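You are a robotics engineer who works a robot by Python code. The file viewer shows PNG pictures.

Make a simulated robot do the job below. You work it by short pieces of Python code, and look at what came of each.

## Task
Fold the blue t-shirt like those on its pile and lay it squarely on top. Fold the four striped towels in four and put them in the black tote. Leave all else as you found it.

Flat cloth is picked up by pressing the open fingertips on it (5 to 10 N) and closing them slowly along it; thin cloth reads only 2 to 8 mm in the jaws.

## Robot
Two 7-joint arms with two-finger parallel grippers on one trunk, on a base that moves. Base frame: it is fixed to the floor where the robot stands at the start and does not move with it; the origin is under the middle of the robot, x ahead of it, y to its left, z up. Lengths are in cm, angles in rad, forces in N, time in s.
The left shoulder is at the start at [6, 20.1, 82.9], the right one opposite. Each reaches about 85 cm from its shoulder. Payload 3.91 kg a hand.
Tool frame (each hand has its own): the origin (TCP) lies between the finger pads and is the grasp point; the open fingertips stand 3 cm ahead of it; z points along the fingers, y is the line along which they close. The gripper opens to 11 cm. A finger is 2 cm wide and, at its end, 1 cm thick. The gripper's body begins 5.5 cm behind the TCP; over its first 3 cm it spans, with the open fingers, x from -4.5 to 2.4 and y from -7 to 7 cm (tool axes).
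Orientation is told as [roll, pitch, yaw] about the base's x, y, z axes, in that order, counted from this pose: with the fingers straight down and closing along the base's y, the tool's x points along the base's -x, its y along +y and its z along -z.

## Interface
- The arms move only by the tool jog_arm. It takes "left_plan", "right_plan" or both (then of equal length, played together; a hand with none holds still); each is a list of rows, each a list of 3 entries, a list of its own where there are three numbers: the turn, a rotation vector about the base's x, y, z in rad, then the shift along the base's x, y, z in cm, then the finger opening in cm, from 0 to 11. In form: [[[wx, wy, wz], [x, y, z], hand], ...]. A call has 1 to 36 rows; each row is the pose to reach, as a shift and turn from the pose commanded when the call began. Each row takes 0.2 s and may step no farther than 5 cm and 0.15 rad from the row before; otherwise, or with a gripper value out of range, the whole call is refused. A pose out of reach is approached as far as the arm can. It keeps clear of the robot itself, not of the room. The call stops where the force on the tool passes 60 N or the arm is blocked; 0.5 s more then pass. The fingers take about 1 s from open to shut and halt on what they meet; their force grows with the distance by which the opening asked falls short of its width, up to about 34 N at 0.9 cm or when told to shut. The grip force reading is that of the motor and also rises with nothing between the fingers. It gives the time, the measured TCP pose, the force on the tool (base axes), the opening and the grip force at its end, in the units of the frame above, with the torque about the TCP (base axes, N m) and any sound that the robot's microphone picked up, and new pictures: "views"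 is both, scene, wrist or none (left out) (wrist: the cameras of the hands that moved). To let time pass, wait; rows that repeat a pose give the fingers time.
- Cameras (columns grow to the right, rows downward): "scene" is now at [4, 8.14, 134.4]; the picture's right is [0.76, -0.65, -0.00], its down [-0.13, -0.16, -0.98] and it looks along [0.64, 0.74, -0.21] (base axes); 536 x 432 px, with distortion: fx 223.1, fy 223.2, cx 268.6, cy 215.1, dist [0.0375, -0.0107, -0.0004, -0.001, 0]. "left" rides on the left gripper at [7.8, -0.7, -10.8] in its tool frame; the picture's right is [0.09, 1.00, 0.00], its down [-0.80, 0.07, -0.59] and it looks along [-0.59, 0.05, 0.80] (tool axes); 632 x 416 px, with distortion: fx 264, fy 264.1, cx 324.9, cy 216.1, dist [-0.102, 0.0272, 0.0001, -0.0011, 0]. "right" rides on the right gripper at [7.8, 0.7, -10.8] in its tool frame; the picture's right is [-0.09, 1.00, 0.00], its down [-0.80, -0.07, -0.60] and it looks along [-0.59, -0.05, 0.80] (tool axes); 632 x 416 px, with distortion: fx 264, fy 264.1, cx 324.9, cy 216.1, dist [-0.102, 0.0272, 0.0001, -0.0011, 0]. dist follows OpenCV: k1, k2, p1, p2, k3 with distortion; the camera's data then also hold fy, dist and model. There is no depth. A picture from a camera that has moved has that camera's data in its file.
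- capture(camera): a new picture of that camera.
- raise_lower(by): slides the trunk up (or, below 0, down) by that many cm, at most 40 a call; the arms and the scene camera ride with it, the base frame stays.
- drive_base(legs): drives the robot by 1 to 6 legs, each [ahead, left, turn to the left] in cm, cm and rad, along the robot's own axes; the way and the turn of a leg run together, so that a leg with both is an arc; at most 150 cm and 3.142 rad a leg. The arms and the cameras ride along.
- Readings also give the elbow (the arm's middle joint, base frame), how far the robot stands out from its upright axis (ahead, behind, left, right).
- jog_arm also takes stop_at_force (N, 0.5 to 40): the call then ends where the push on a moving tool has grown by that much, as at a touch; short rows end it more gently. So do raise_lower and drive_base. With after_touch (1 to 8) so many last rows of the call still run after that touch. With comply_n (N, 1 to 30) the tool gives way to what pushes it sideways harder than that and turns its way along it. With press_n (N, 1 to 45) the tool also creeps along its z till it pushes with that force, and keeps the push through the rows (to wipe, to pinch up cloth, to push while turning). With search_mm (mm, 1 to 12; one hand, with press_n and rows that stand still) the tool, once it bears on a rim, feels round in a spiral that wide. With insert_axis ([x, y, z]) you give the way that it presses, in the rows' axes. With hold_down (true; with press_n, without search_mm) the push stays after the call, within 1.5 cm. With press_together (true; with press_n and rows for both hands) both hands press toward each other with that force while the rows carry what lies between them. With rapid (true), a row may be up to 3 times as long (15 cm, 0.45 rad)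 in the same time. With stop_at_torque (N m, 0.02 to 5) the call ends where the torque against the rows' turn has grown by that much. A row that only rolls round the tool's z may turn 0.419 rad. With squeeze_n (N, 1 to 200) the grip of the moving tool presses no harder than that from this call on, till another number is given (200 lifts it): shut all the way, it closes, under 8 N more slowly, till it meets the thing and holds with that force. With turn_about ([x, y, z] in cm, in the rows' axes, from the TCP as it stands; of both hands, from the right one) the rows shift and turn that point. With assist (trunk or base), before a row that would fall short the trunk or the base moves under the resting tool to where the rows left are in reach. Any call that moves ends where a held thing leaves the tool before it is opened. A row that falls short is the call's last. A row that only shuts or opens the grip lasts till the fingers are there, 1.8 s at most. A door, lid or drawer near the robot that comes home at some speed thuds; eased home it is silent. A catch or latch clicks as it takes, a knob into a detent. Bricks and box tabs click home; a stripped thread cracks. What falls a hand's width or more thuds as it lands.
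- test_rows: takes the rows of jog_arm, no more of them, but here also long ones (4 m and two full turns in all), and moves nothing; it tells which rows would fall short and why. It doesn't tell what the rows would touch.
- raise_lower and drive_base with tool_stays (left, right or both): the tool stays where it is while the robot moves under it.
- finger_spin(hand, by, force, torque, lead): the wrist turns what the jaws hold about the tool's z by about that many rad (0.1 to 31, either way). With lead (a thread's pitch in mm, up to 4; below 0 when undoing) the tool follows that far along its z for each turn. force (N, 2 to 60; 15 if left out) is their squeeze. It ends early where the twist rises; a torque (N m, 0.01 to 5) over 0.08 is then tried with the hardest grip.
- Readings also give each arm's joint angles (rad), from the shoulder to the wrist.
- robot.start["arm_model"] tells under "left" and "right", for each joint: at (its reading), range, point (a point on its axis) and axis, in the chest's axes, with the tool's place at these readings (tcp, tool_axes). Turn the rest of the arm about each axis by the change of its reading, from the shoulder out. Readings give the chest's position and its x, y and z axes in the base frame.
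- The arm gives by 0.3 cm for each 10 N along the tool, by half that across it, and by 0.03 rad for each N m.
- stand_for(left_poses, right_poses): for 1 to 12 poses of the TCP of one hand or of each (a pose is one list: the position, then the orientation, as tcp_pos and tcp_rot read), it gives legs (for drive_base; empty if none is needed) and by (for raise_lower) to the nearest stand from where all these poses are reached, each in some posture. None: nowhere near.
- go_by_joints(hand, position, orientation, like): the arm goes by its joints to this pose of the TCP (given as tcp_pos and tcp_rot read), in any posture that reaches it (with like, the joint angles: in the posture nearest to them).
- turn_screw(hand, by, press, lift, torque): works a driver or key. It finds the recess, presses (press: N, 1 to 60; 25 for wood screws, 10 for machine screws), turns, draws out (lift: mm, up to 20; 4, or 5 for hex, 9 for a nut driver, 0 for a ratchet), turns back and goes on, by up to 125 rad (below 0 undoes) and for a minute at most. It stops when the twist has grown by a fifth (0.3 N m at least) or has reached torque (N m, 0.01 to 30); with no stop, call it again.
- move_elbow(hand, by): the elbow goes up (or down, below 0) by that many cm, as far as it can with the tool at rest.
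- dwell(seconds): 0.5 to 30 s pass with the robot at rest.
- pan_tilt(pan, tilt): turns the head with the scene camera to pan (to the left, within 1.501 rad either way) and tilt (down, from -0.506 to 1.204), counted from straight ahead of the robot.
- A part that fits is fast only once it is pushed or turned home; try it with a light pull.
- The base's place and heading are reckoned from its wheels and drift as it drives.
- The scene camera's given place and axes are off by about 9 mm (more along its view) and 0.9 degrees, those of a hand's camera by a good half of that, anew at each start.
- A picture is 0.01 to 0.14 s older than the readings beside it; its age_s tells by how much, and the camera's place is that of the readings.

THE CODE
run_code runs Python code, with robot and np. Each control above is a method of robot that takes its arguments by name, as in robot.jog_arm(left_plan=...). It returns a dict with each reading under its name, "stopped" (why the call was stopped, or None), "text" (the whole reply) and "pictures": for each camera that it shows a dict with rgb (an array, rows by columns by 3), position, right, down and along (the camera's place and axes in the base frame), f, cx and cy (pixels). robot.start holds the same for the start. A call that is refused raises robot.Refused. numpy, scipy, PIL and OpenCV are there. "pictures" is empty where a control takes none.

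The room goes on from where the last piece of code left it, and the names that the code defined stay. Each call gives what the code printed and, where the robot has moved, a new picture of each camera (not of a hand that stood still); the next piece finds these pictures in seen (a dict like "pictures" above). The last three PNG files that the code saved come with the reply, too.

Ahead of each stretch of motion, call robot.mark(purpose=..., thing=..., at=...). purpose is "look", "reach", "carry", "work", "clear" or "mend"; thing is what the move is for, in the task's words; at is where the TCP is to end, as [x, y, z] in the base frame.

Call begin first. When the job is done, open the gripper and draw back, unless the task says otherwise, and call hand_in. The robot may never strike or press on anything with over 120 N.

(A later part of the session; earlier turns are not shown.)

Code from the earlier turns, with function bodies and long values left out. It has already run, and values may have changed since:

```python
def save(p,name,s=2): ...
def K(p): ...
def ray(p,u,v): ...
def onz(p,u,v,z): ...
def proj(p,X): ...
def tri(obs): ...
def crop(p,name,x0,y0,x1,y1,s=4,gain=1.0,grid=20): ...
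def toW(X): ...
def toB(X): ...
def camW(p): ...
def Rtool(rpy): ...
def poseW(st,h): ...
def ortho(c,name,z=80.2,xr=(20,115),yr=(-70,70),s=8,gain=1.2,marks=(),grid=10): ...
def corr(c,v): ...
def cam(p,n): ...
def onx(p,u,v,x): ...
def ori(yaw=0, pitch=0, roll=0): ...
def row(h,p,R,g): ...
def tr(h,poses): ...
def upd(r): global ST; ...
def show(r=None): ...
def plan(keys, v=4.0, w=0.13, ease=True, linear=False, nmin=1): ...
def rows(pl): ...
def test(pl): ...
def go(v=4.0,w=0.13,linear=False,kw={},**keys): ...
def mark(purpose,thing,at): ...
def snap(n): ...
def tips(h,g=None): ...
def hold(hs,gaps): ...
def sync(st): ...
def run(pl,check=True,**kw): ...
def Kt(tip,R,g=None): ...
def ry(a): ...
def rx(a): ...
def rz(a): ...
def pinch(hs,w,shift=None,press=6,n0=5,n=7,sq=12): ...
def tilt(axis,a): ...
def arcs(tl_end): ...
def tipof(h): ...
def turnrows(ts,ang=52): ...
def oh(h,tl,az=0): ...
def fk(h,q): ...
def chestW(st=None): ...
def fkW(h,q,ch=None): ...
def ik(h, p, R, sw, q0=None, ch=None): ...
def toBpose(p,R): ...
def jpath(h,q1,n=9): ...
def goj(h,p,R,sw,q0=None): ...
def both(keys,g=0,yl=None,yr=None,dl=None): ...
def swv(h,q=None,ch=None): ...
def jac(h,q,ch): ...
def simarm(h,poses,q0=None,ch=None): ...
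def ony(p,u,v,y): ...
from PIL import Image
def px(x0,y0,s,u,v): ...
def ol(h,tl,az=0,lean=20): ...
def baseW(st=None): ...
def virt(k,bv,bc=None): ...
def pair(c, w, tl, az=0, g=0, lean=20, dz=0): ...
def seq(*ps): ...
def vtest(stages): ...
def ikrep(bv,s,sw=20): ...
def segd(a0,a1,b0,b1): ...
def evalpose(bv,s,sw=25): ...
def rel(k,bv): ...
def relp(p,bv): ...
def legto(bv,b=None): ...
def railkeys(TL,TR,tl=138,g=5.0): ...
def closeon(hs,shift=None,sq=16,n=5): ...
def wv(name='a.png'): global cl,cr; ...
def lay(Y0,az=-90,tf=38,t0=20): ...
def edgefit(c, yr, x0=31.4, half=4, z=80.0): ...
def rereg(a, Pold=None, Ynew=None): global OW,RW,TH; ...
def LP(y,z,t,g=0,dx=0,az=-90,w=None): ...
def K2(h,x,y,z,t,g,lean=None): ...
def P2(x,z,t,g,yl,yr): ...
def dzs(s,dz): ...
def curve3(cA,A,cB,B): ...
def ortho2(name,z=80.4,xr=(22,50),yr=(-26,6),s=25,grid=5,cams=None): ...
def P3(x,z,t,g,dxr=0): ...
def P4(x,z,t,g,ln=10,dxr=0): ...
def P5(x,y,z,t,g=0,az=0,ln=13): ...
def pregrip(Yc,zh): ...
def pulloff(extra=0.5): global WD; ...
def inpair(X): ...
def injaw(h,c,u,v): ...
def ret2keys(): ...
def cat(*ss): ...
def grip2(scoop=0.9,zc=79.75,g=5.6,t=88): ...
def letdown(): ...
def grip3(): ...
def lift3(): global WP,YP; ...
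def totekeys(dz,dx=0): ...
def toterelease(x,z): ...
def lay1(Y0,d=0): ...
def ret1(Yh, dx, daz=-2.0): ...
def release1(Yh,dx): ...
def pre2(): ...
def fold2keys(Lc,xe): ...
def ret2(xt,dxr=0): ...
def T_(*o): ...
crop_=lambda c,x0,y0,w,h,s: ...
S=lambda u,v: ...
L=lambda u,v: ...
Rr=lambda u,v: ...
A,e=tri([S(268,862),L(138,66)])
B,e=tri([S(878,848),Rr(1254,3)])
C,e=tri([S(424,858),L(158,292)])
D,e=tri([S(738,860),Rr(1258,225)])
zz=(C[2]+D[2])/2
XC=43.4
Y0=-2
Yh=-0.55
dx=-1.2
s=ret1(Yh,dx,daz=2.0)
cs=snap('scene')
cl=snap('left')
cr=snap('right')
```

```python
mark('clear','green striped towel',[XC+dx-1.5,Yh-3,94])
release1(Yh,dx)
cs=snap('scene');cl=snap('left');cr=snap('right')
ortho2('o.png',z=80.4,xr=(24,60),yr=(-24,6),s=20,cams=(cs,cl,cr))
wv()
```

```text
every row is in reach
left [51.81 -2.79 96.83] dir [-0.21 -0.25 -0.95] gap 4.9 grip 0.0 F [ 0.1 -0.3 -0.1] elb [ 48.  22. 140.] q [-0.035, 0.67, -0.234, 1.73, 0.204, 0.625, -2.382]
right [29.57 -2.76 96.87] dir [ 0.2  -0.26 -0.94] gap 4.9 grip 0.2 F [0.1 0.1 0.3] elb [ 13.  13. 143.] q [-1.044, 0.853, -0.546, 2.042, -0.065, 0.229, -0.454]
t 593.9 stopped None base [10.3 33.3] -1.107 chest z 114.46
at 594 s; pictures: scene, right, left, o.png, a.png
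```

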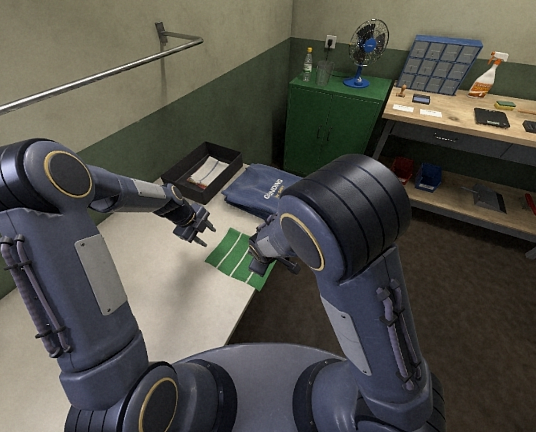

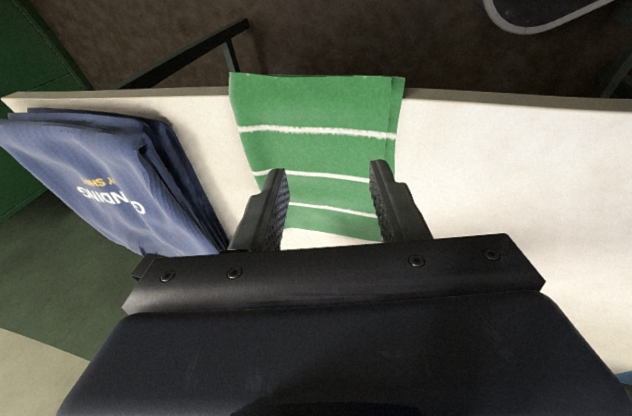

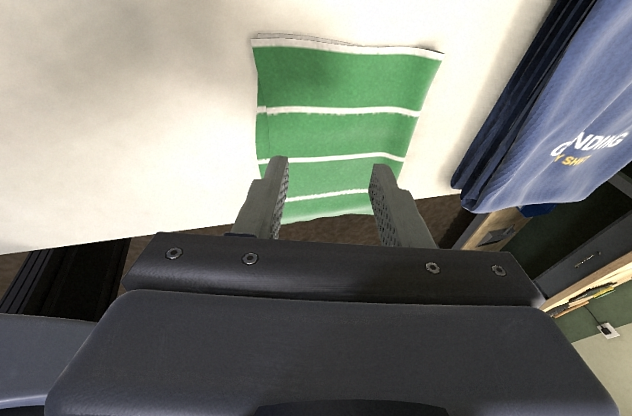

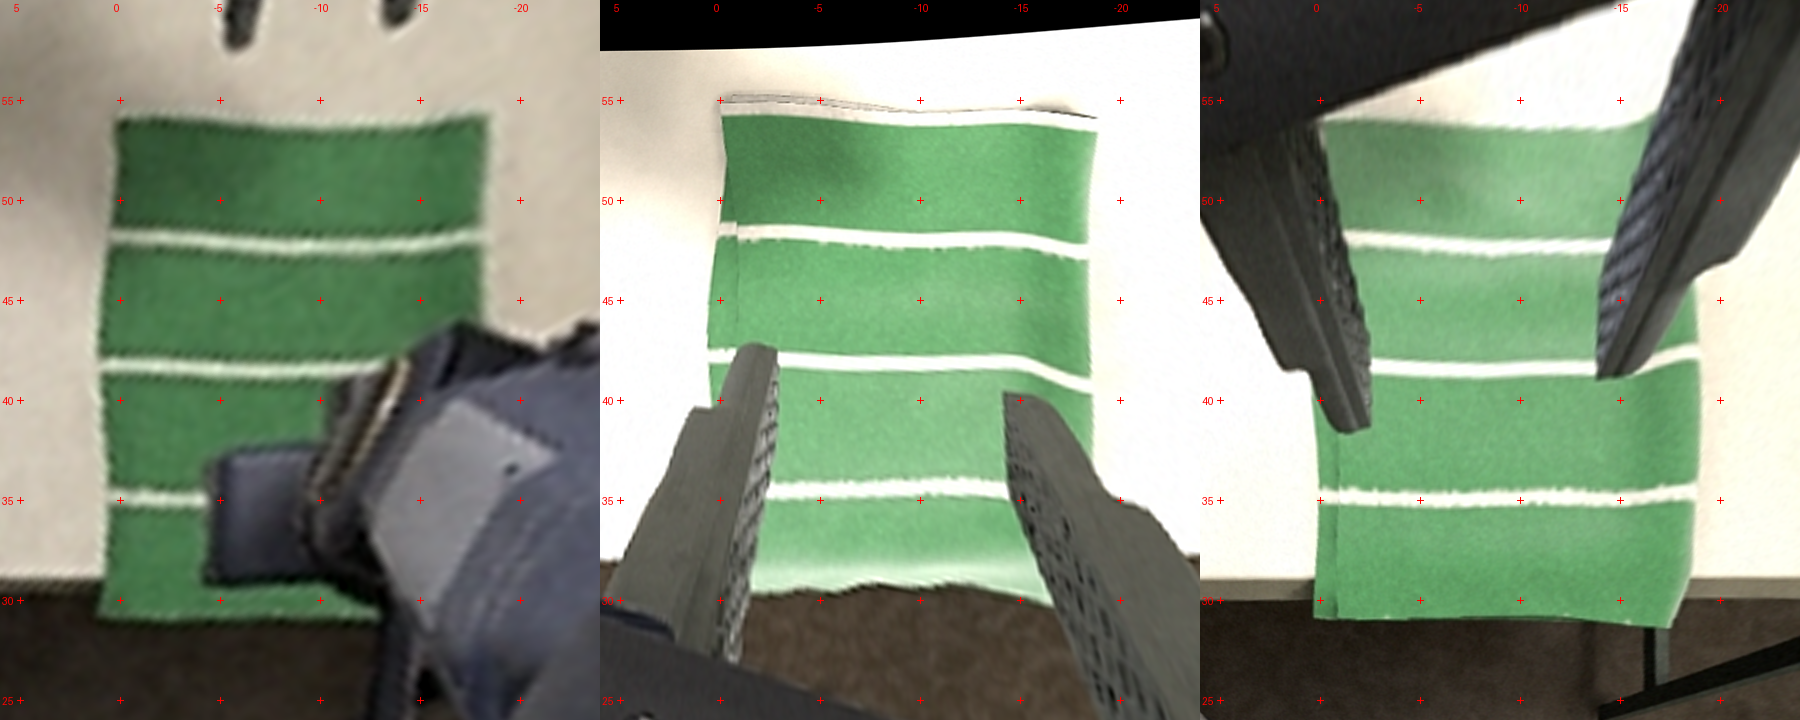

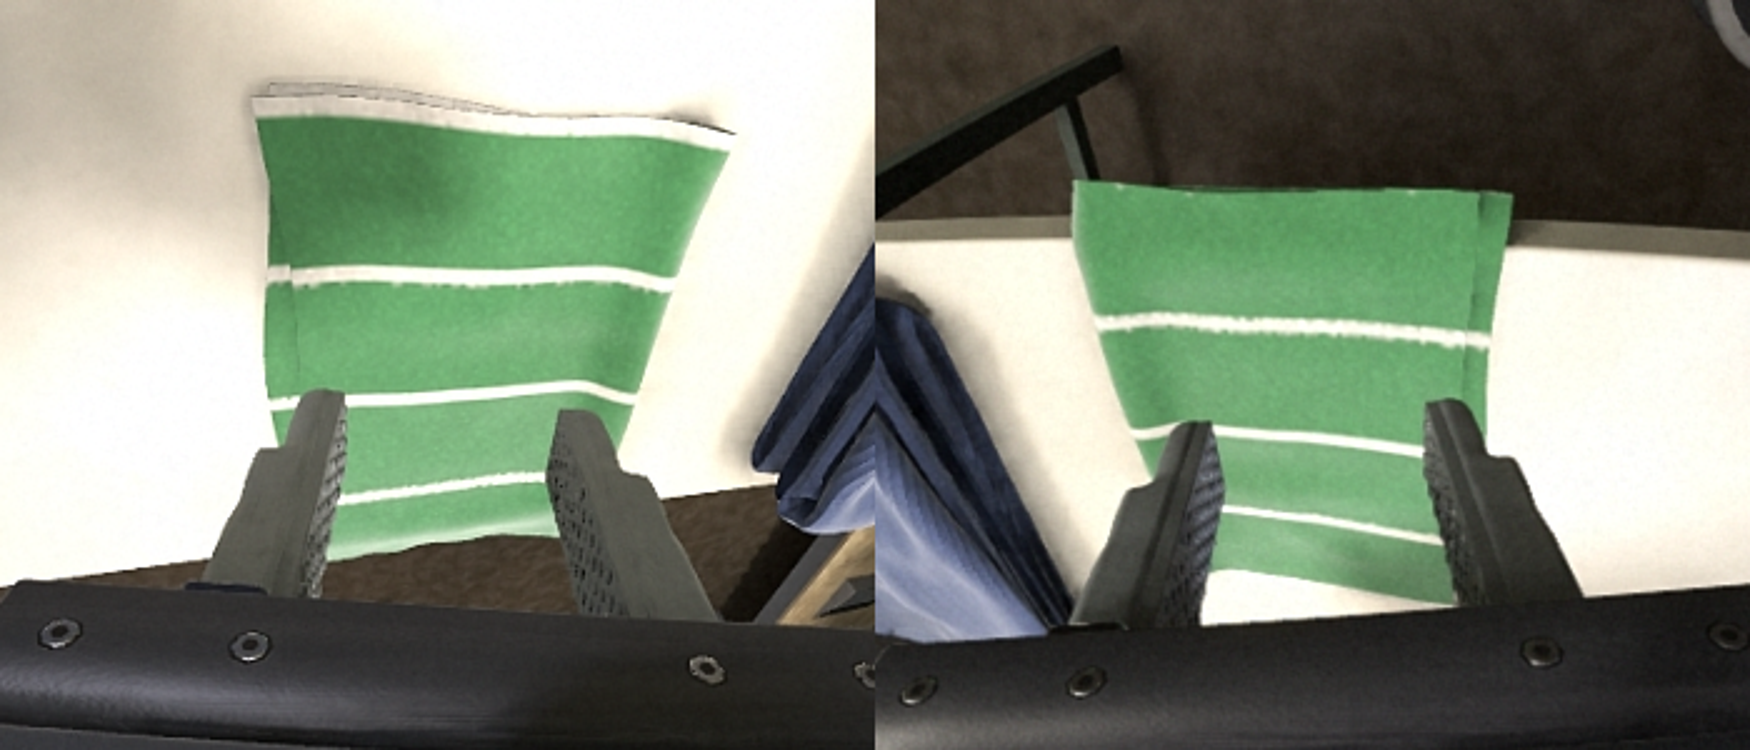

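```python
mark('reach','green striped towel',[31,-9.5,80.3])
r=robot.drive_base(legs=[legto([-25.3,-9.8,0])]);upd(r);show();print(r['stopped'])
cs=snap('scene');cl=snap('left');cr=snap('right')
print(edgefit(cs,(-28,58)),edgefit(cs,(25,58)),edgefit(cl,(2,25)),edgefit(cr,(-28,10)))
Image.fromarray(cs['rgb'][120:280,220:420]).resize((1400,1120),Image.BICUBIC).save('s.png')
```

```text
left [25.79 10.5  96.8 ] dir [ 0.13 -0.3  -0.94] gap 4.9 grip 0.1 F [ 0.6 -0.2 -0.1] elb [  2.  19. 140.] q [-0.035, 0.67, -0.232, 1.73, 0.204, 0.625, -2.384]
right [15.35 -9.09 96.85] dir [ 0.32  0.06 -0.94] gap 4.9 grip 0.0 F [0.  0.1 0.4] elb [ -7. -17. 143.] q [-1.044, 0.855, -0.548, 2.04, -0.063, 0.229, -0.452]
t 597.3 stopped None base [-25.4  -9.1] -0.025 chest z 114.46
  ! cut short: leg 1
None
(array([1.22000e-02, 3.08646e+01]), 43, 0.04) (array([9.100e-03, 3.099e+01]), 28, 0.03) (array([1.50000e-02, 3.10677e+01]), 11, 0.01) (array([-0.033, 31.492]), 18, 0.23)
at 597 s; pictures: scene, right, left, s.png
```

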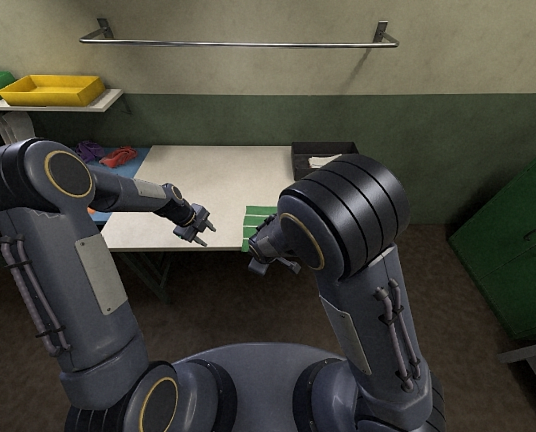

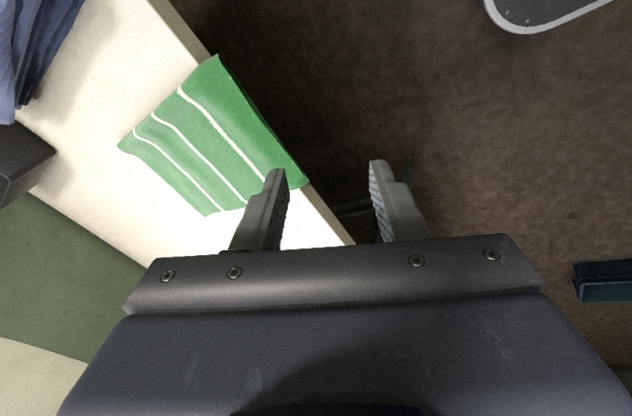

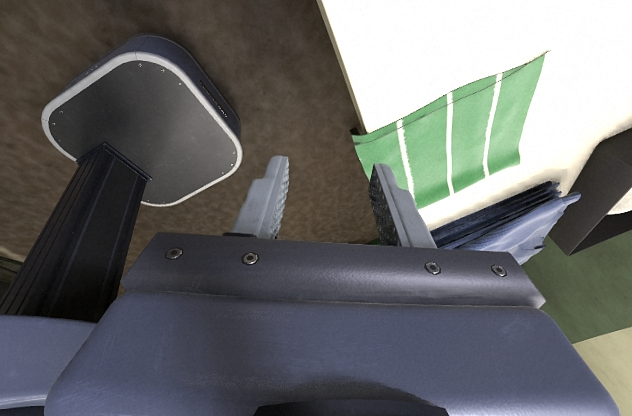

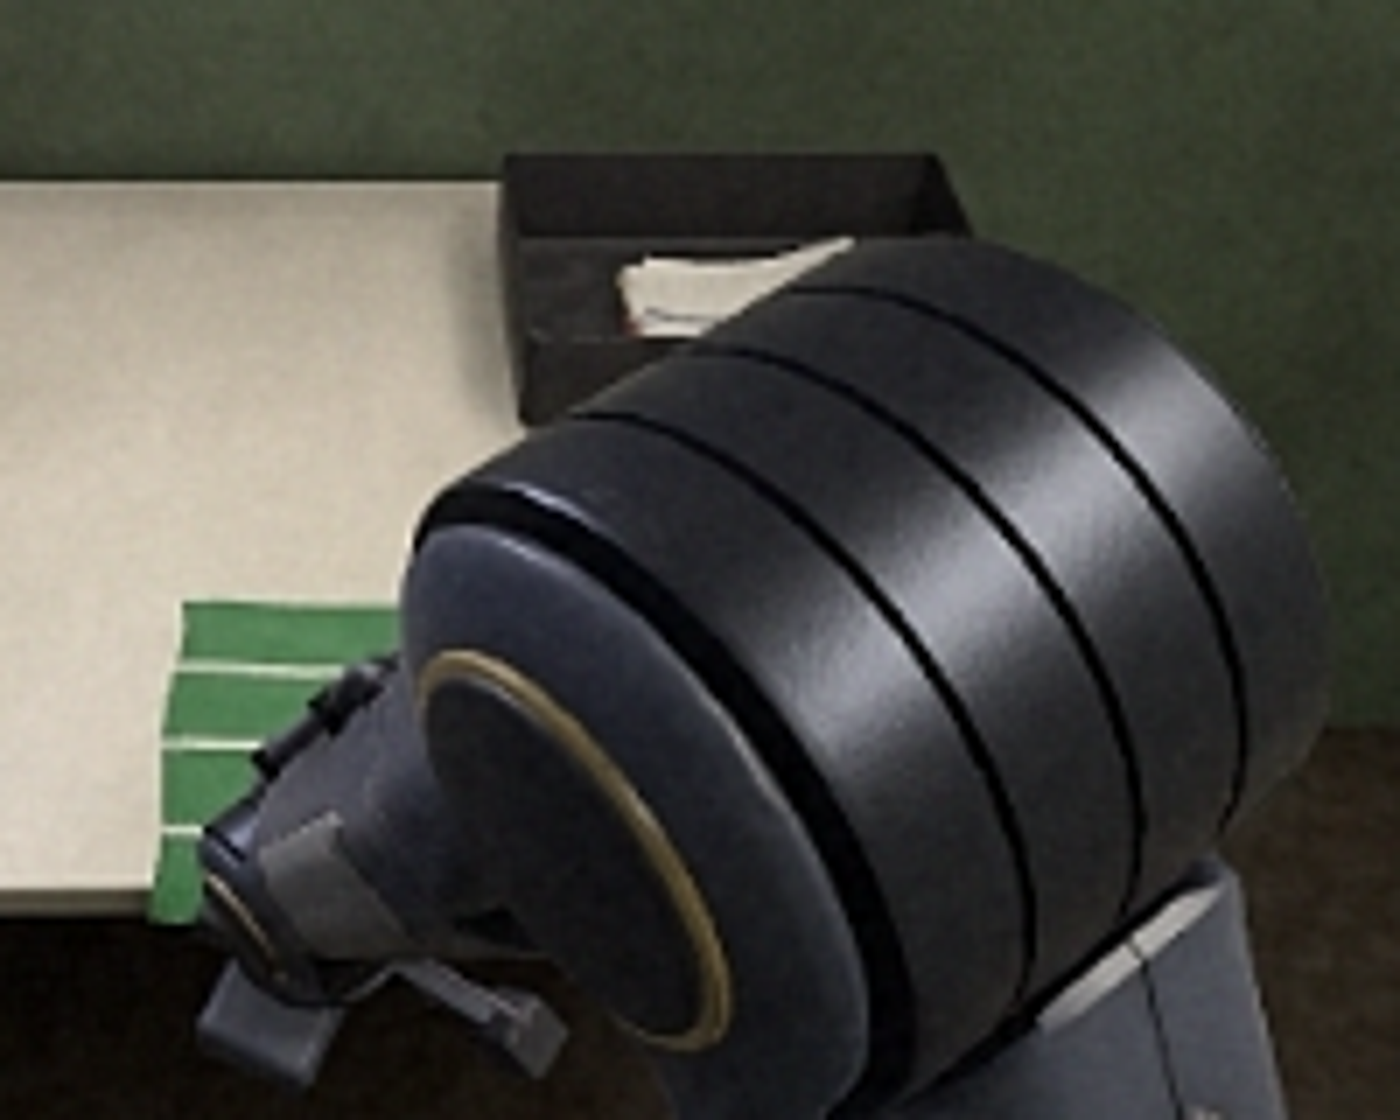

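```python
P1=onz(cs,*px(220,120,7,520,424),80);print(P1)
rereg([0.0115,30.98],P1,-24.4)
cs=snap('scene');cl=snap('left');cr=snap('right')
print(edgefit(cs,(-28,58)),edgefit(cl,(2,25)))
ortho2('o.png',z=80.0,xr=(24,60),yr=(-24,6),s=20,cams=(cs,cl,cr))
```

```text
[ 71.91920262 -25.93816627  80.        ]
base now [-24.8  -8.7  -0.8]
(array([7.00000e-04, 3.12857e+01]), 43, 0.04) (array([3.50000e-03, 3.14821e+01]), 12, 0.01)
at 597 s; pictures: o.png
```

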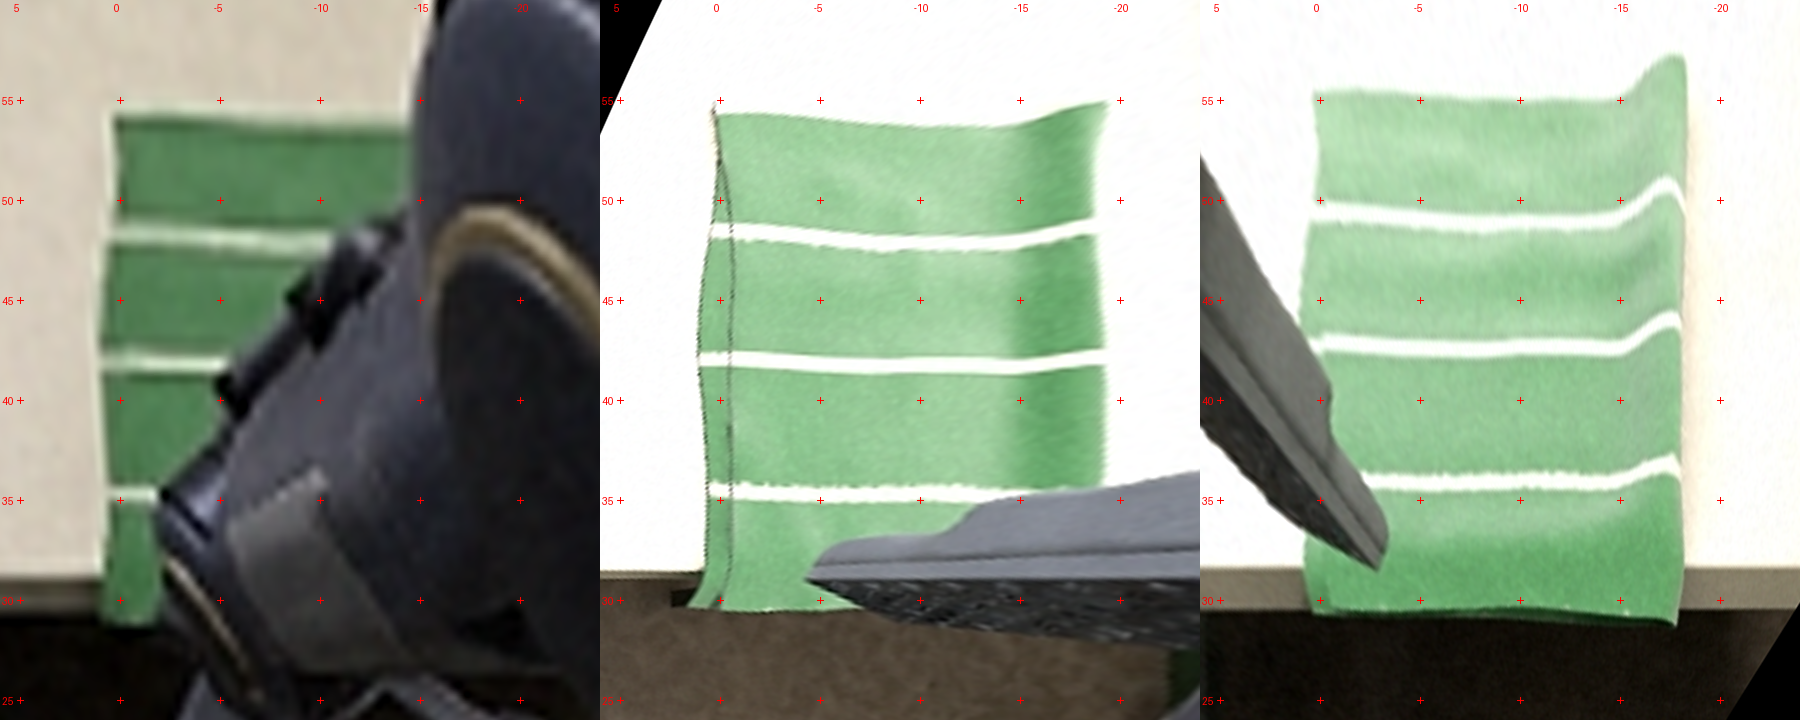

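```python
yl,yr=-2.6,-15.7
s=pre2()
print(robot.test_rows(**rows(s))['text'])
run(plan(s,4,0.14));show()
wv()
```

```text
every row is in reach
left [23.18 -1.87 80.77] dir [ 0.95 -0.22 -0.2 ] gap 5.42 grip 0.1 F [ 0.7 -0.5  0.2] elb [ 13.  22. 108.] q [0.386, 1.648, 0.215, 1.904, -0.442, -1.574, -2.258]
right [ 23.12 -16.46  80.7 ] dir [ 0.95  0.23 -0.21] gap 5.51 grip 0.0 F [ 0.6 -0.3  0.6] elb [ 13. -19. 114.] q [-0.302, 1.676, -0.318, 1.901, 0.068, -1.693, -1.52]
t 601.1 stopped None base [-24.8  -8.7] -0.015 chest z 114.43
at 601 s; pictures: scene, right, left, a.png
```

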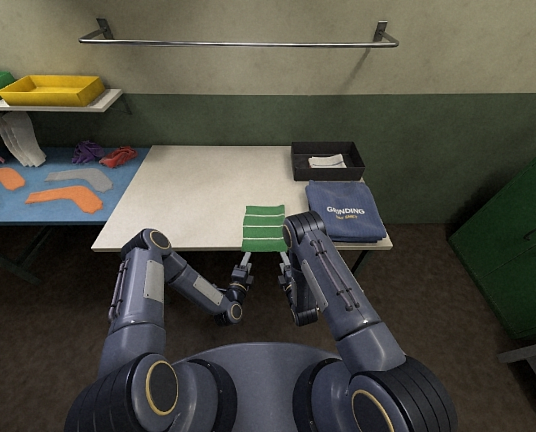

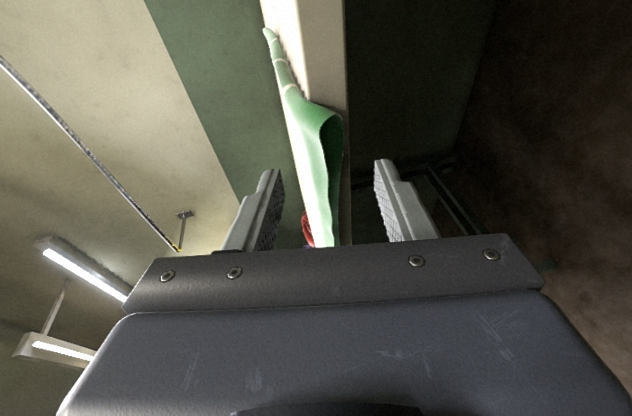

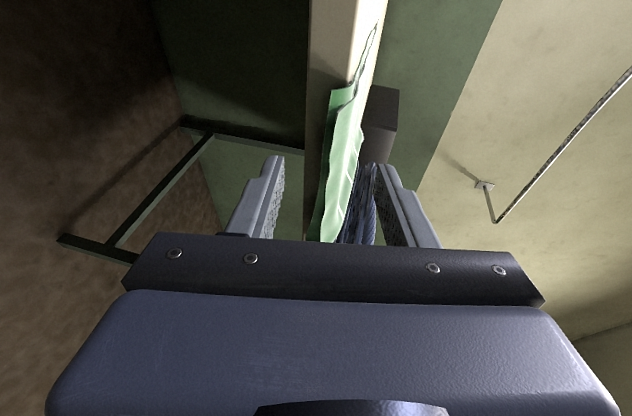

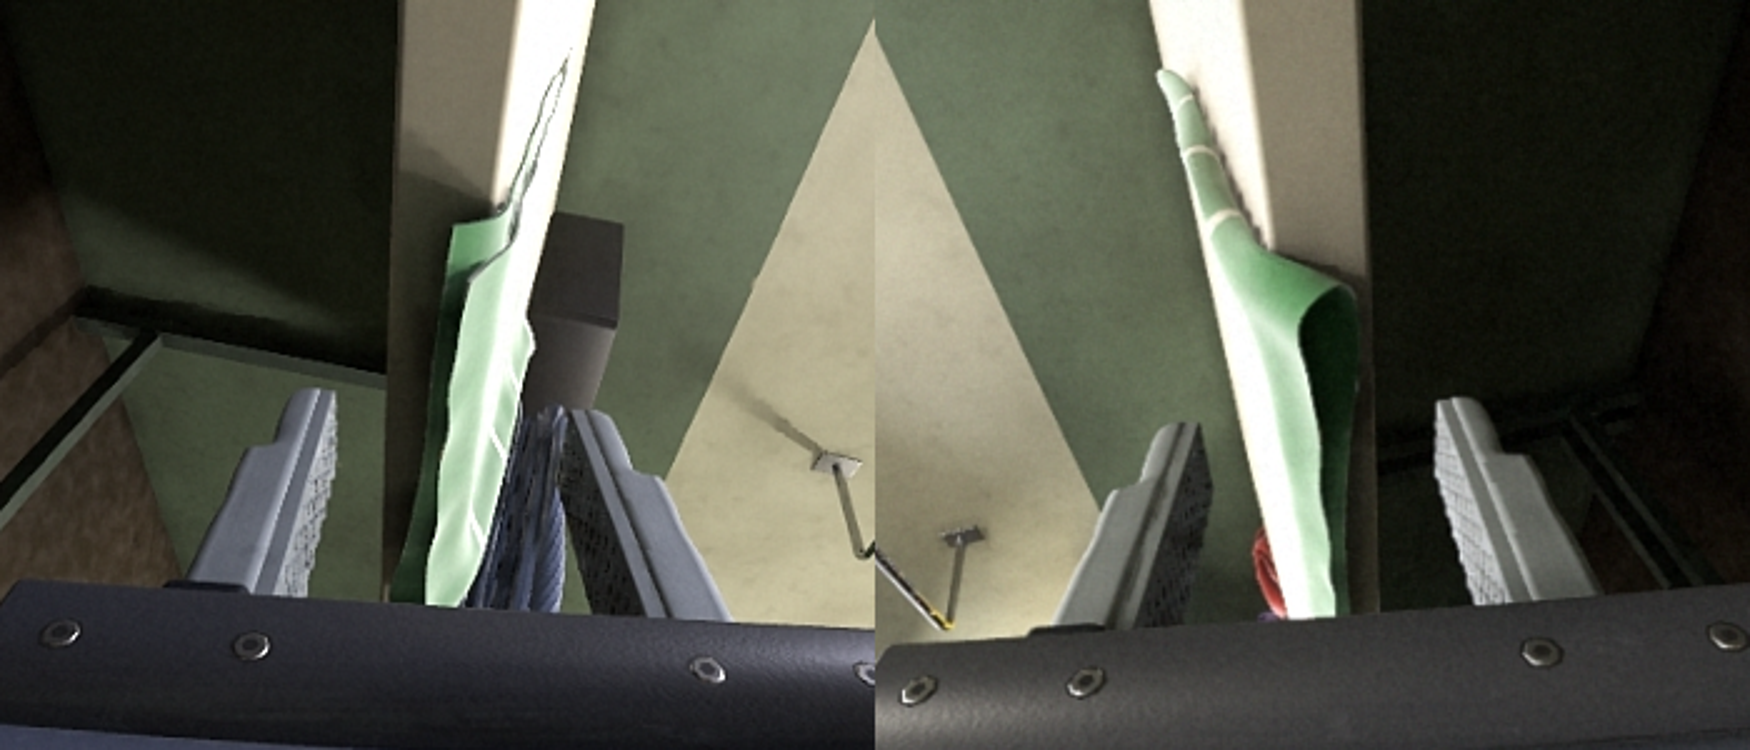

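```python
L=lambda u,v:(cl,*px(150,0,2.5,u,v));Rr=lambda u,v:(cr,*px(150,0,2.5,u-875,v))
print('L lower corner',ony(*L(453,226),0.8).round(1),'L upper corner',ony(*L(470,280),-0.3).round(1))
print('L lower at yl',[ony(*L(u,v),-2.6).round(1) for u,v in[(445,280),(441,330),(437,380)]])
print('R lower',[ony(*Rr(u,v),y).round(1) for u,v,y in[(1355,295,-17.8),(1358,340,-16.5),(1358,380,-15.7),(1352,440,-14)]])
print('R upper',[ony(*Rr(u,v),y).round(1) for u,v,y in[(1302,325,-17),(1305,370,-15.7),(1318,440,-14)]])
print('table edge',onx(*Rr(1272,250),31.4).round(1),onx(*Rr(1365,250),31.4).round(1))
```

```text
L lower corner [29.7  0.8 79.1] L upper corner [29.3 -0.3 79.8]
L lower at yl [array([33.4, -2.6, 78.4]), array([30.5, -2.6, 78.9]), array([28.1, -2.6, 79.4])]
R lower [array([ 29. , -17.8,  78.3]), array([ 29. , -16.5,  78.3]), array([ 28.3, -15.7,  78.5]), array([ 27.9, -14. ,  78.9])]
R upper [array([ 29.4, -17. ,  79.7]), array([ 29.3, -15.7,  79.8]), array([ 28.3, -14. ,  79.8])]
table edge [ 31.4 -18.3  80. ] [ 31.4 -17.8  77.4]
at 601 s; pictures: none, as the robot has not moved
```

```python
pl=plan(seq(P4(28.3,79.9,84,5.4,13),P4(31.0,79.9,85,5.2,13)),1.9,0.12);run(pl)
pl=plan(seq(P4(30.9,80.1,84,3.2,13),P4(30.8,80.35,83,1.6,13)),1.0,0.1,nmin=4);run(pl)
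run(hold(['left','right'],[0]),check=False,squeeze_n=16);show()
wv()
```

```text
left [27.78 -1.89 80.64] dir [ 0.97 -0.22 -0.11] gap 0.29 grip 17.1 F [ 0.9 -0.6  0.1] elb [ 13.  21. 107.] q [0.367, 1.66, 0.222, 1.744, -0.483, -1.517, -2.21]
right [ 27.91 -16.35  80.76] dir [ 0.97  0.23 -0.12] gap 1.16 grip 14.3 F [ 0.8 -0.4  0.4] elb [ 13. -19. 114.] q [-0.29, 1.688, -0.349, 1.744, 0.063, -1.634, -1.518]
t 605.6 stopped None base [-24.8  -8.7] -0.015 chest z 114.41
at 606 s; pictures: scene, right, left, a.png
```

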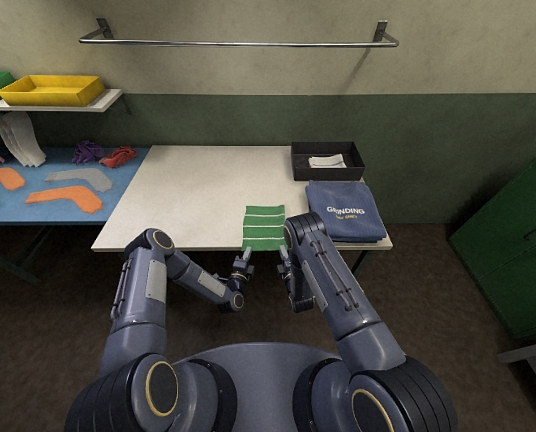

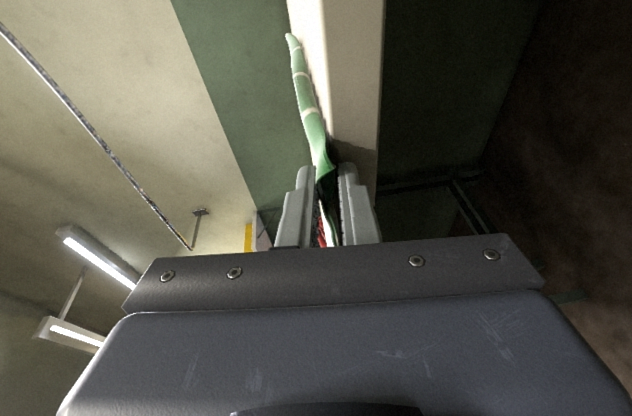

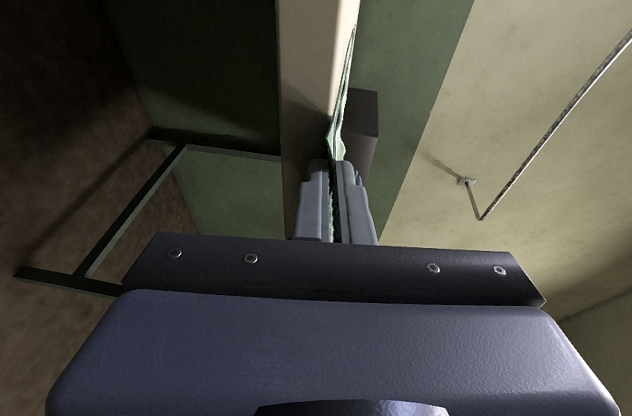

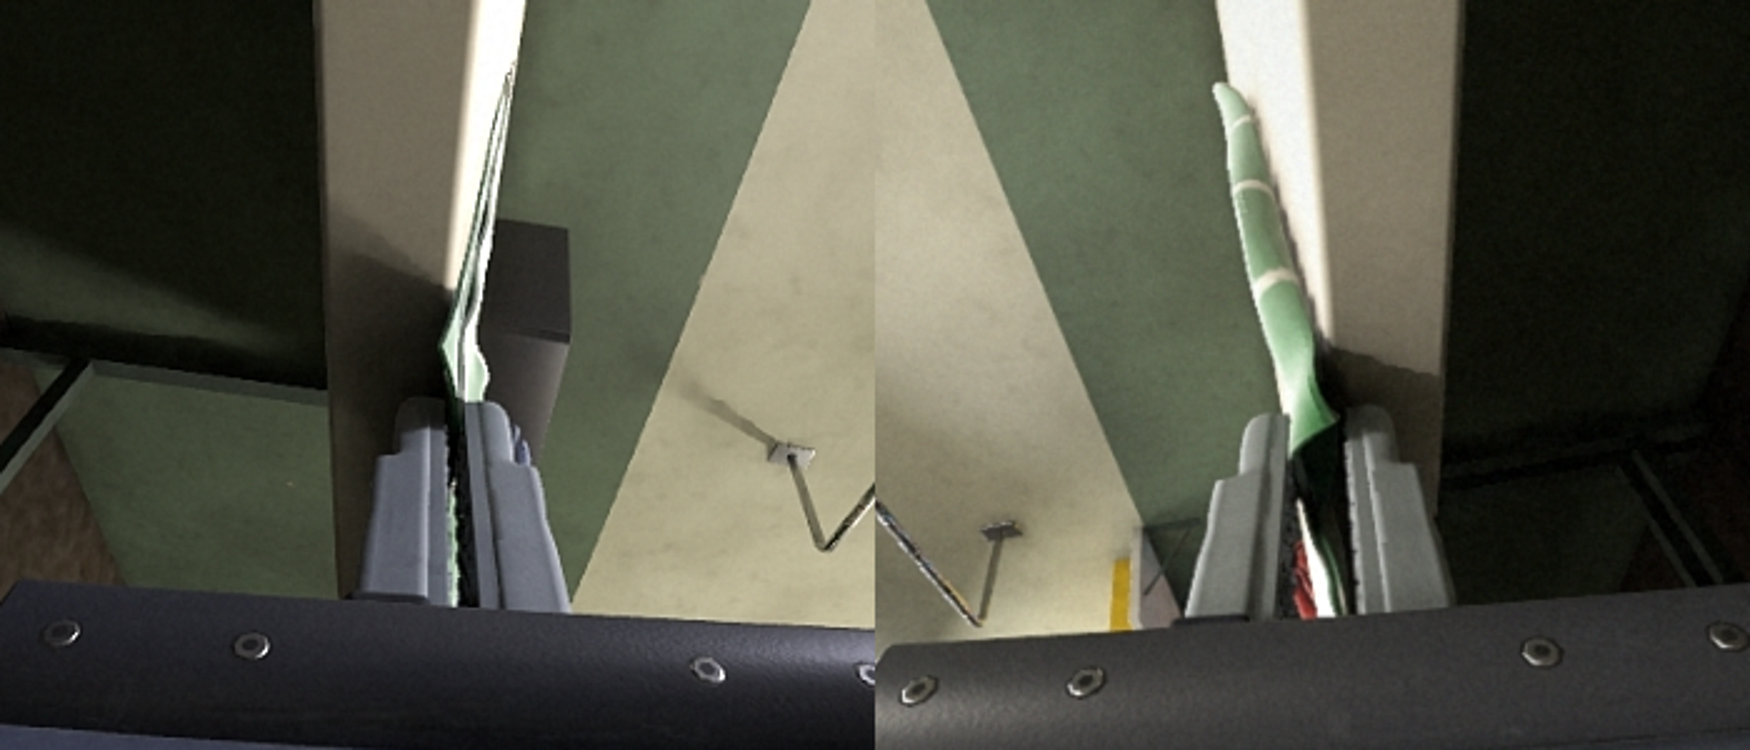

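```python
r=robot.capture(camera='right');print(r['text'][:900])
cr=snap('right')
Image.fromarray(cr['rgb'][110:260,270:400]).resize((1040,1200),Image.BICUBIC).point(lambda v:int(255*(v/255)**0.6)).save('a.png')
Rr=lambda u,v:(cr,*px(150,0,2.5,u-875,v))
print([onx(*Rr(u,v),29.4).round(1) for u,v in[(1337,420),(1290,458),(1338,480)]])
```

```text
taken
[array([ 29.4, -17.6,  80.2]), array([ 29.4, -16.8,  81.2]), array([ 29.4, -15.9,  80.3])]
at 606 s; pictures: a.png
```

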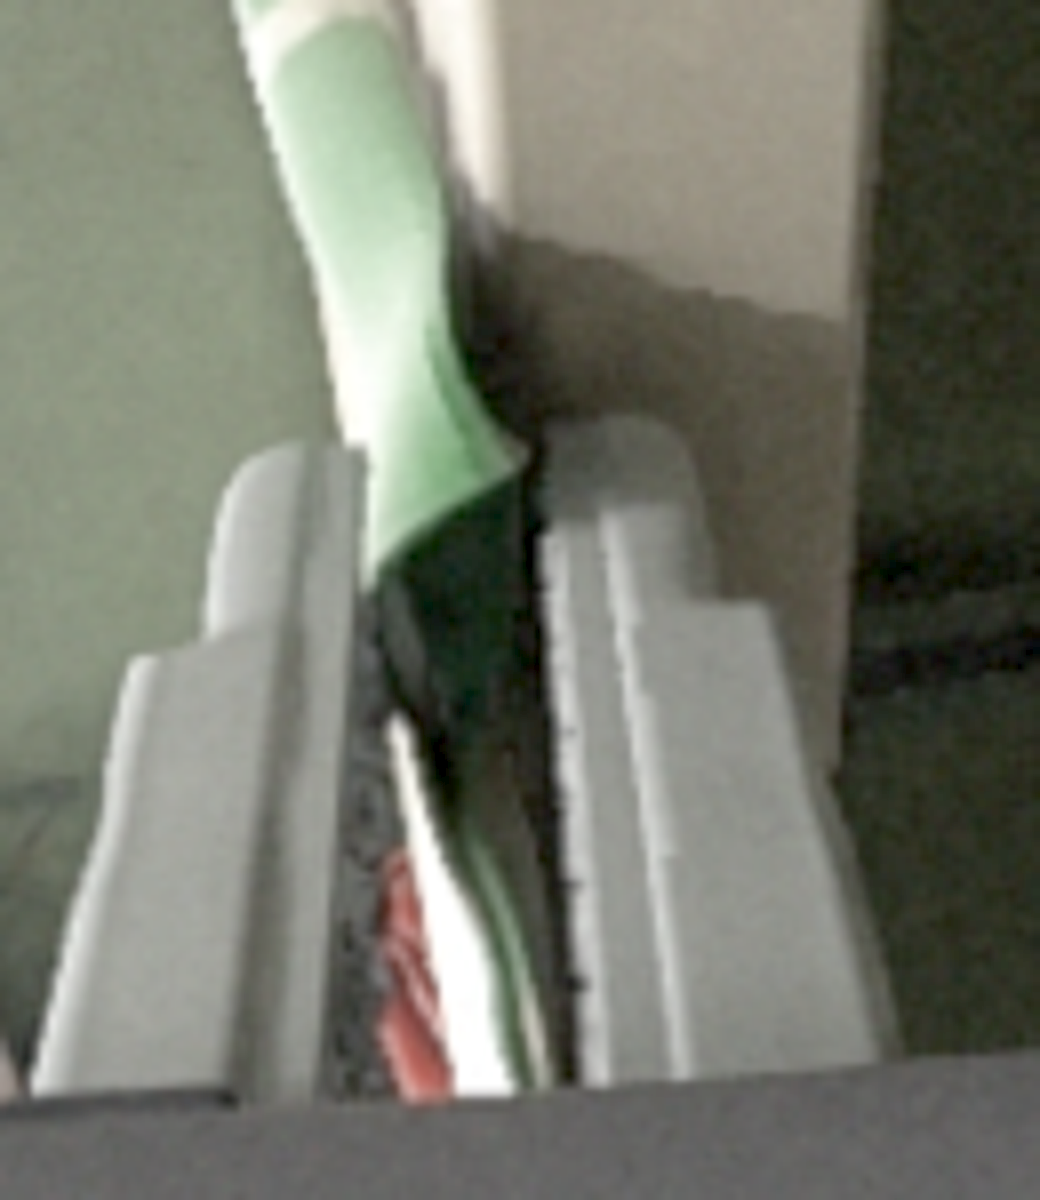

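```python
mark('mend','green striped towel',[30.9,-14.6,80.4])
yr=-14.6
run(hold(['right'],[2.4]),check=False,squeeze_n=200)
s=dict(right=[K2('right',31.0,yr,80.5,83,2.4,13)])
run(plan(s,1.0,0.1,nmin=2))
run(hold(['right'],[0]),check=False,squeeze_n=16);show()
wv()
```

```text
left [27.79 -1.9  80.65] dir [ 0.97 -0.22 -0.11] gap 0.29 grip 17.6 F [ 0.8 -0.9  0.1] elb [ 13.  21. 107.] q [0.367, 1.66, 0.222, 1.744, -0.483, -1.517, -2.21]
right [ 28.1  -15.28  80.82] dir [ 0.97  0.23 -0.11] gap 0.32 grip 18.6 F [0.7 0.  0.4] elb [ 13. -18. 114.] q [-0.305, 1.693, -0.332, 1.728, 0.082, -1.625, -1.531]
t 609.4 stopped None base [-24.8  -8.7] -0.015 chest z 114.41
at 609 s; pictures: scene, right, a.png
```

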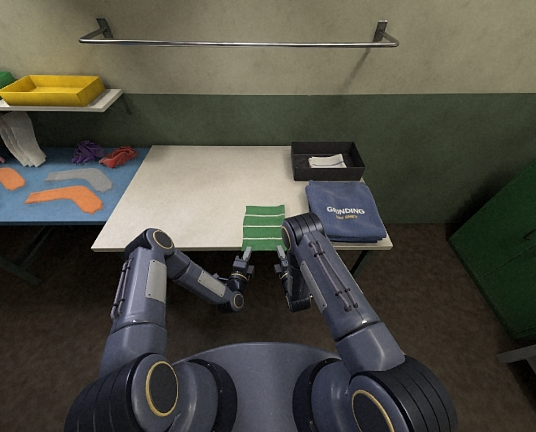

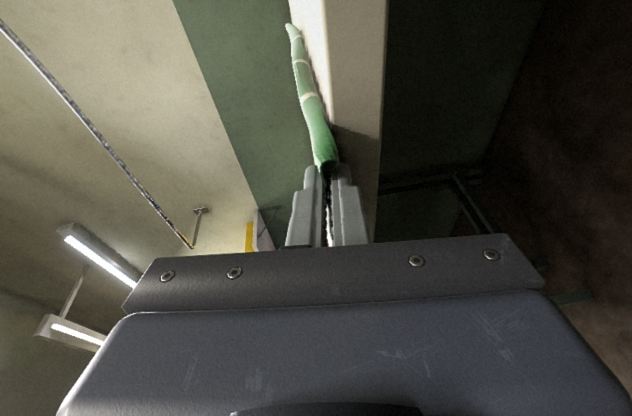

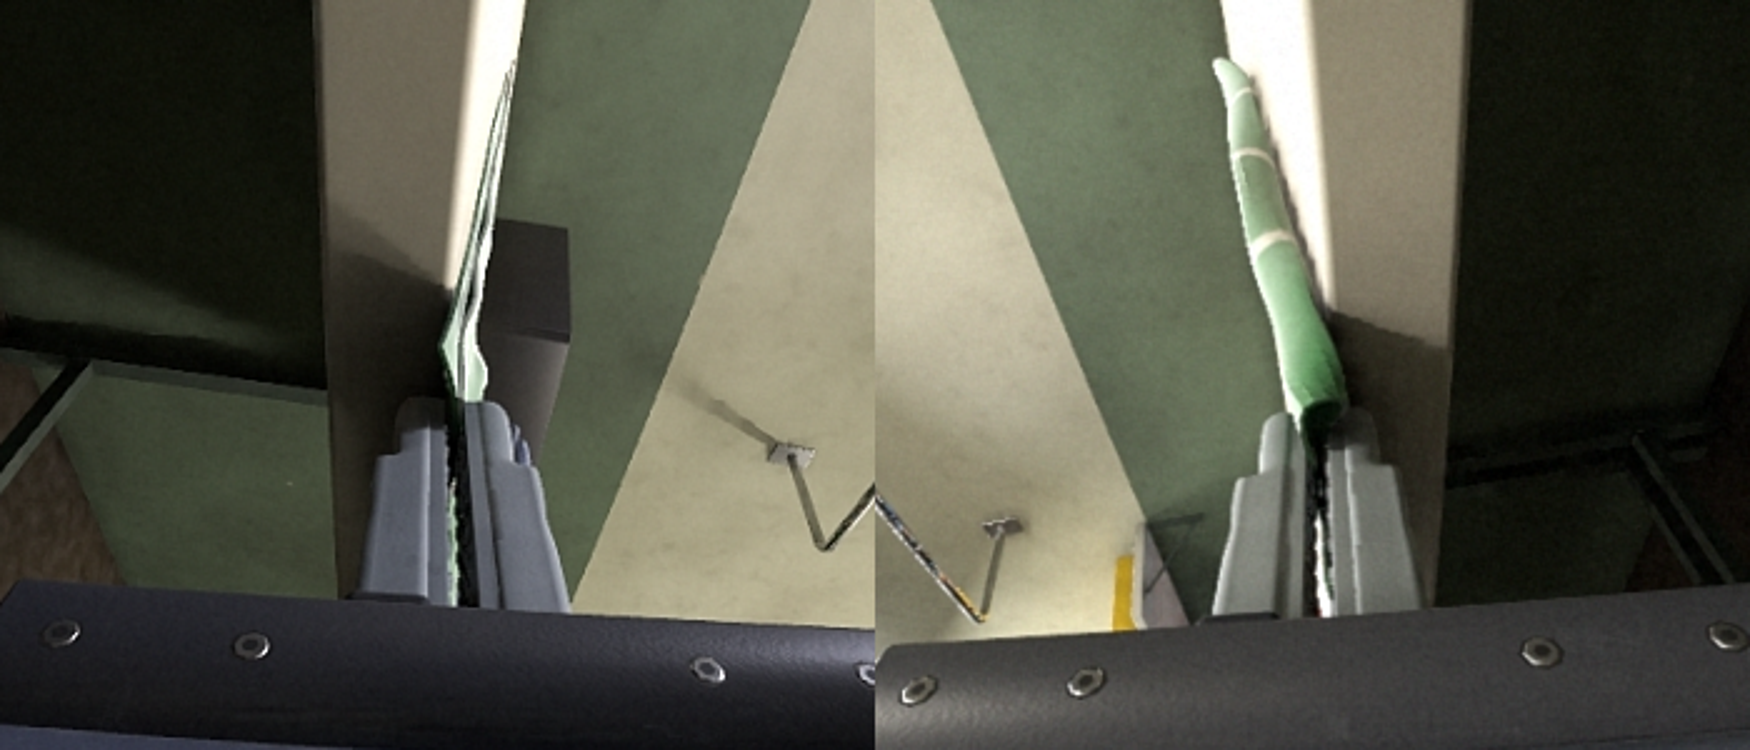

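```python
s=fold2keys(24.0,50.3)
t=robot.test_rows(**rows(s))['text'];print(t)
if 'every row' in t:
    mark('work','green striped towel',[31,(yl+yr)/2,82.3])
    run(plan(s,3.0,0.13));show()
    cs=snap('scene');wv()
    ortho2('o.png',z=80.2,xr=(22,52),yr=(-24,6),s=20,cams=(cs,cl,cr))
```

```text
every row is in reach
left [48.9  -1.97 90.14] dir [ 0.48 -0.23 -0.85] gap 0.29 grip 17.5 F [ 0.4 -0.1  0. ] elb [ 13.   9. 125.] q [-0.173, 1.293, -0.195, 0.922, 0.063, 0.436, -1.6]
right [ 48.91 -15.24  90.21] dir [ 0.48  0.22 -0.85] gap 0.32 grip 18.0 F [0.3 0.1 0. ] elb [ 13. -24. 125.] q [-0.269, 1.34, -0.36, 0.881, 0.325, 0.471, -1.724]
t 615.5 stopped None base [-24.8  -8.7] -0.015 chest z 114.43
at 615 s; pictures: scene, right, left, a.png, o.png
```

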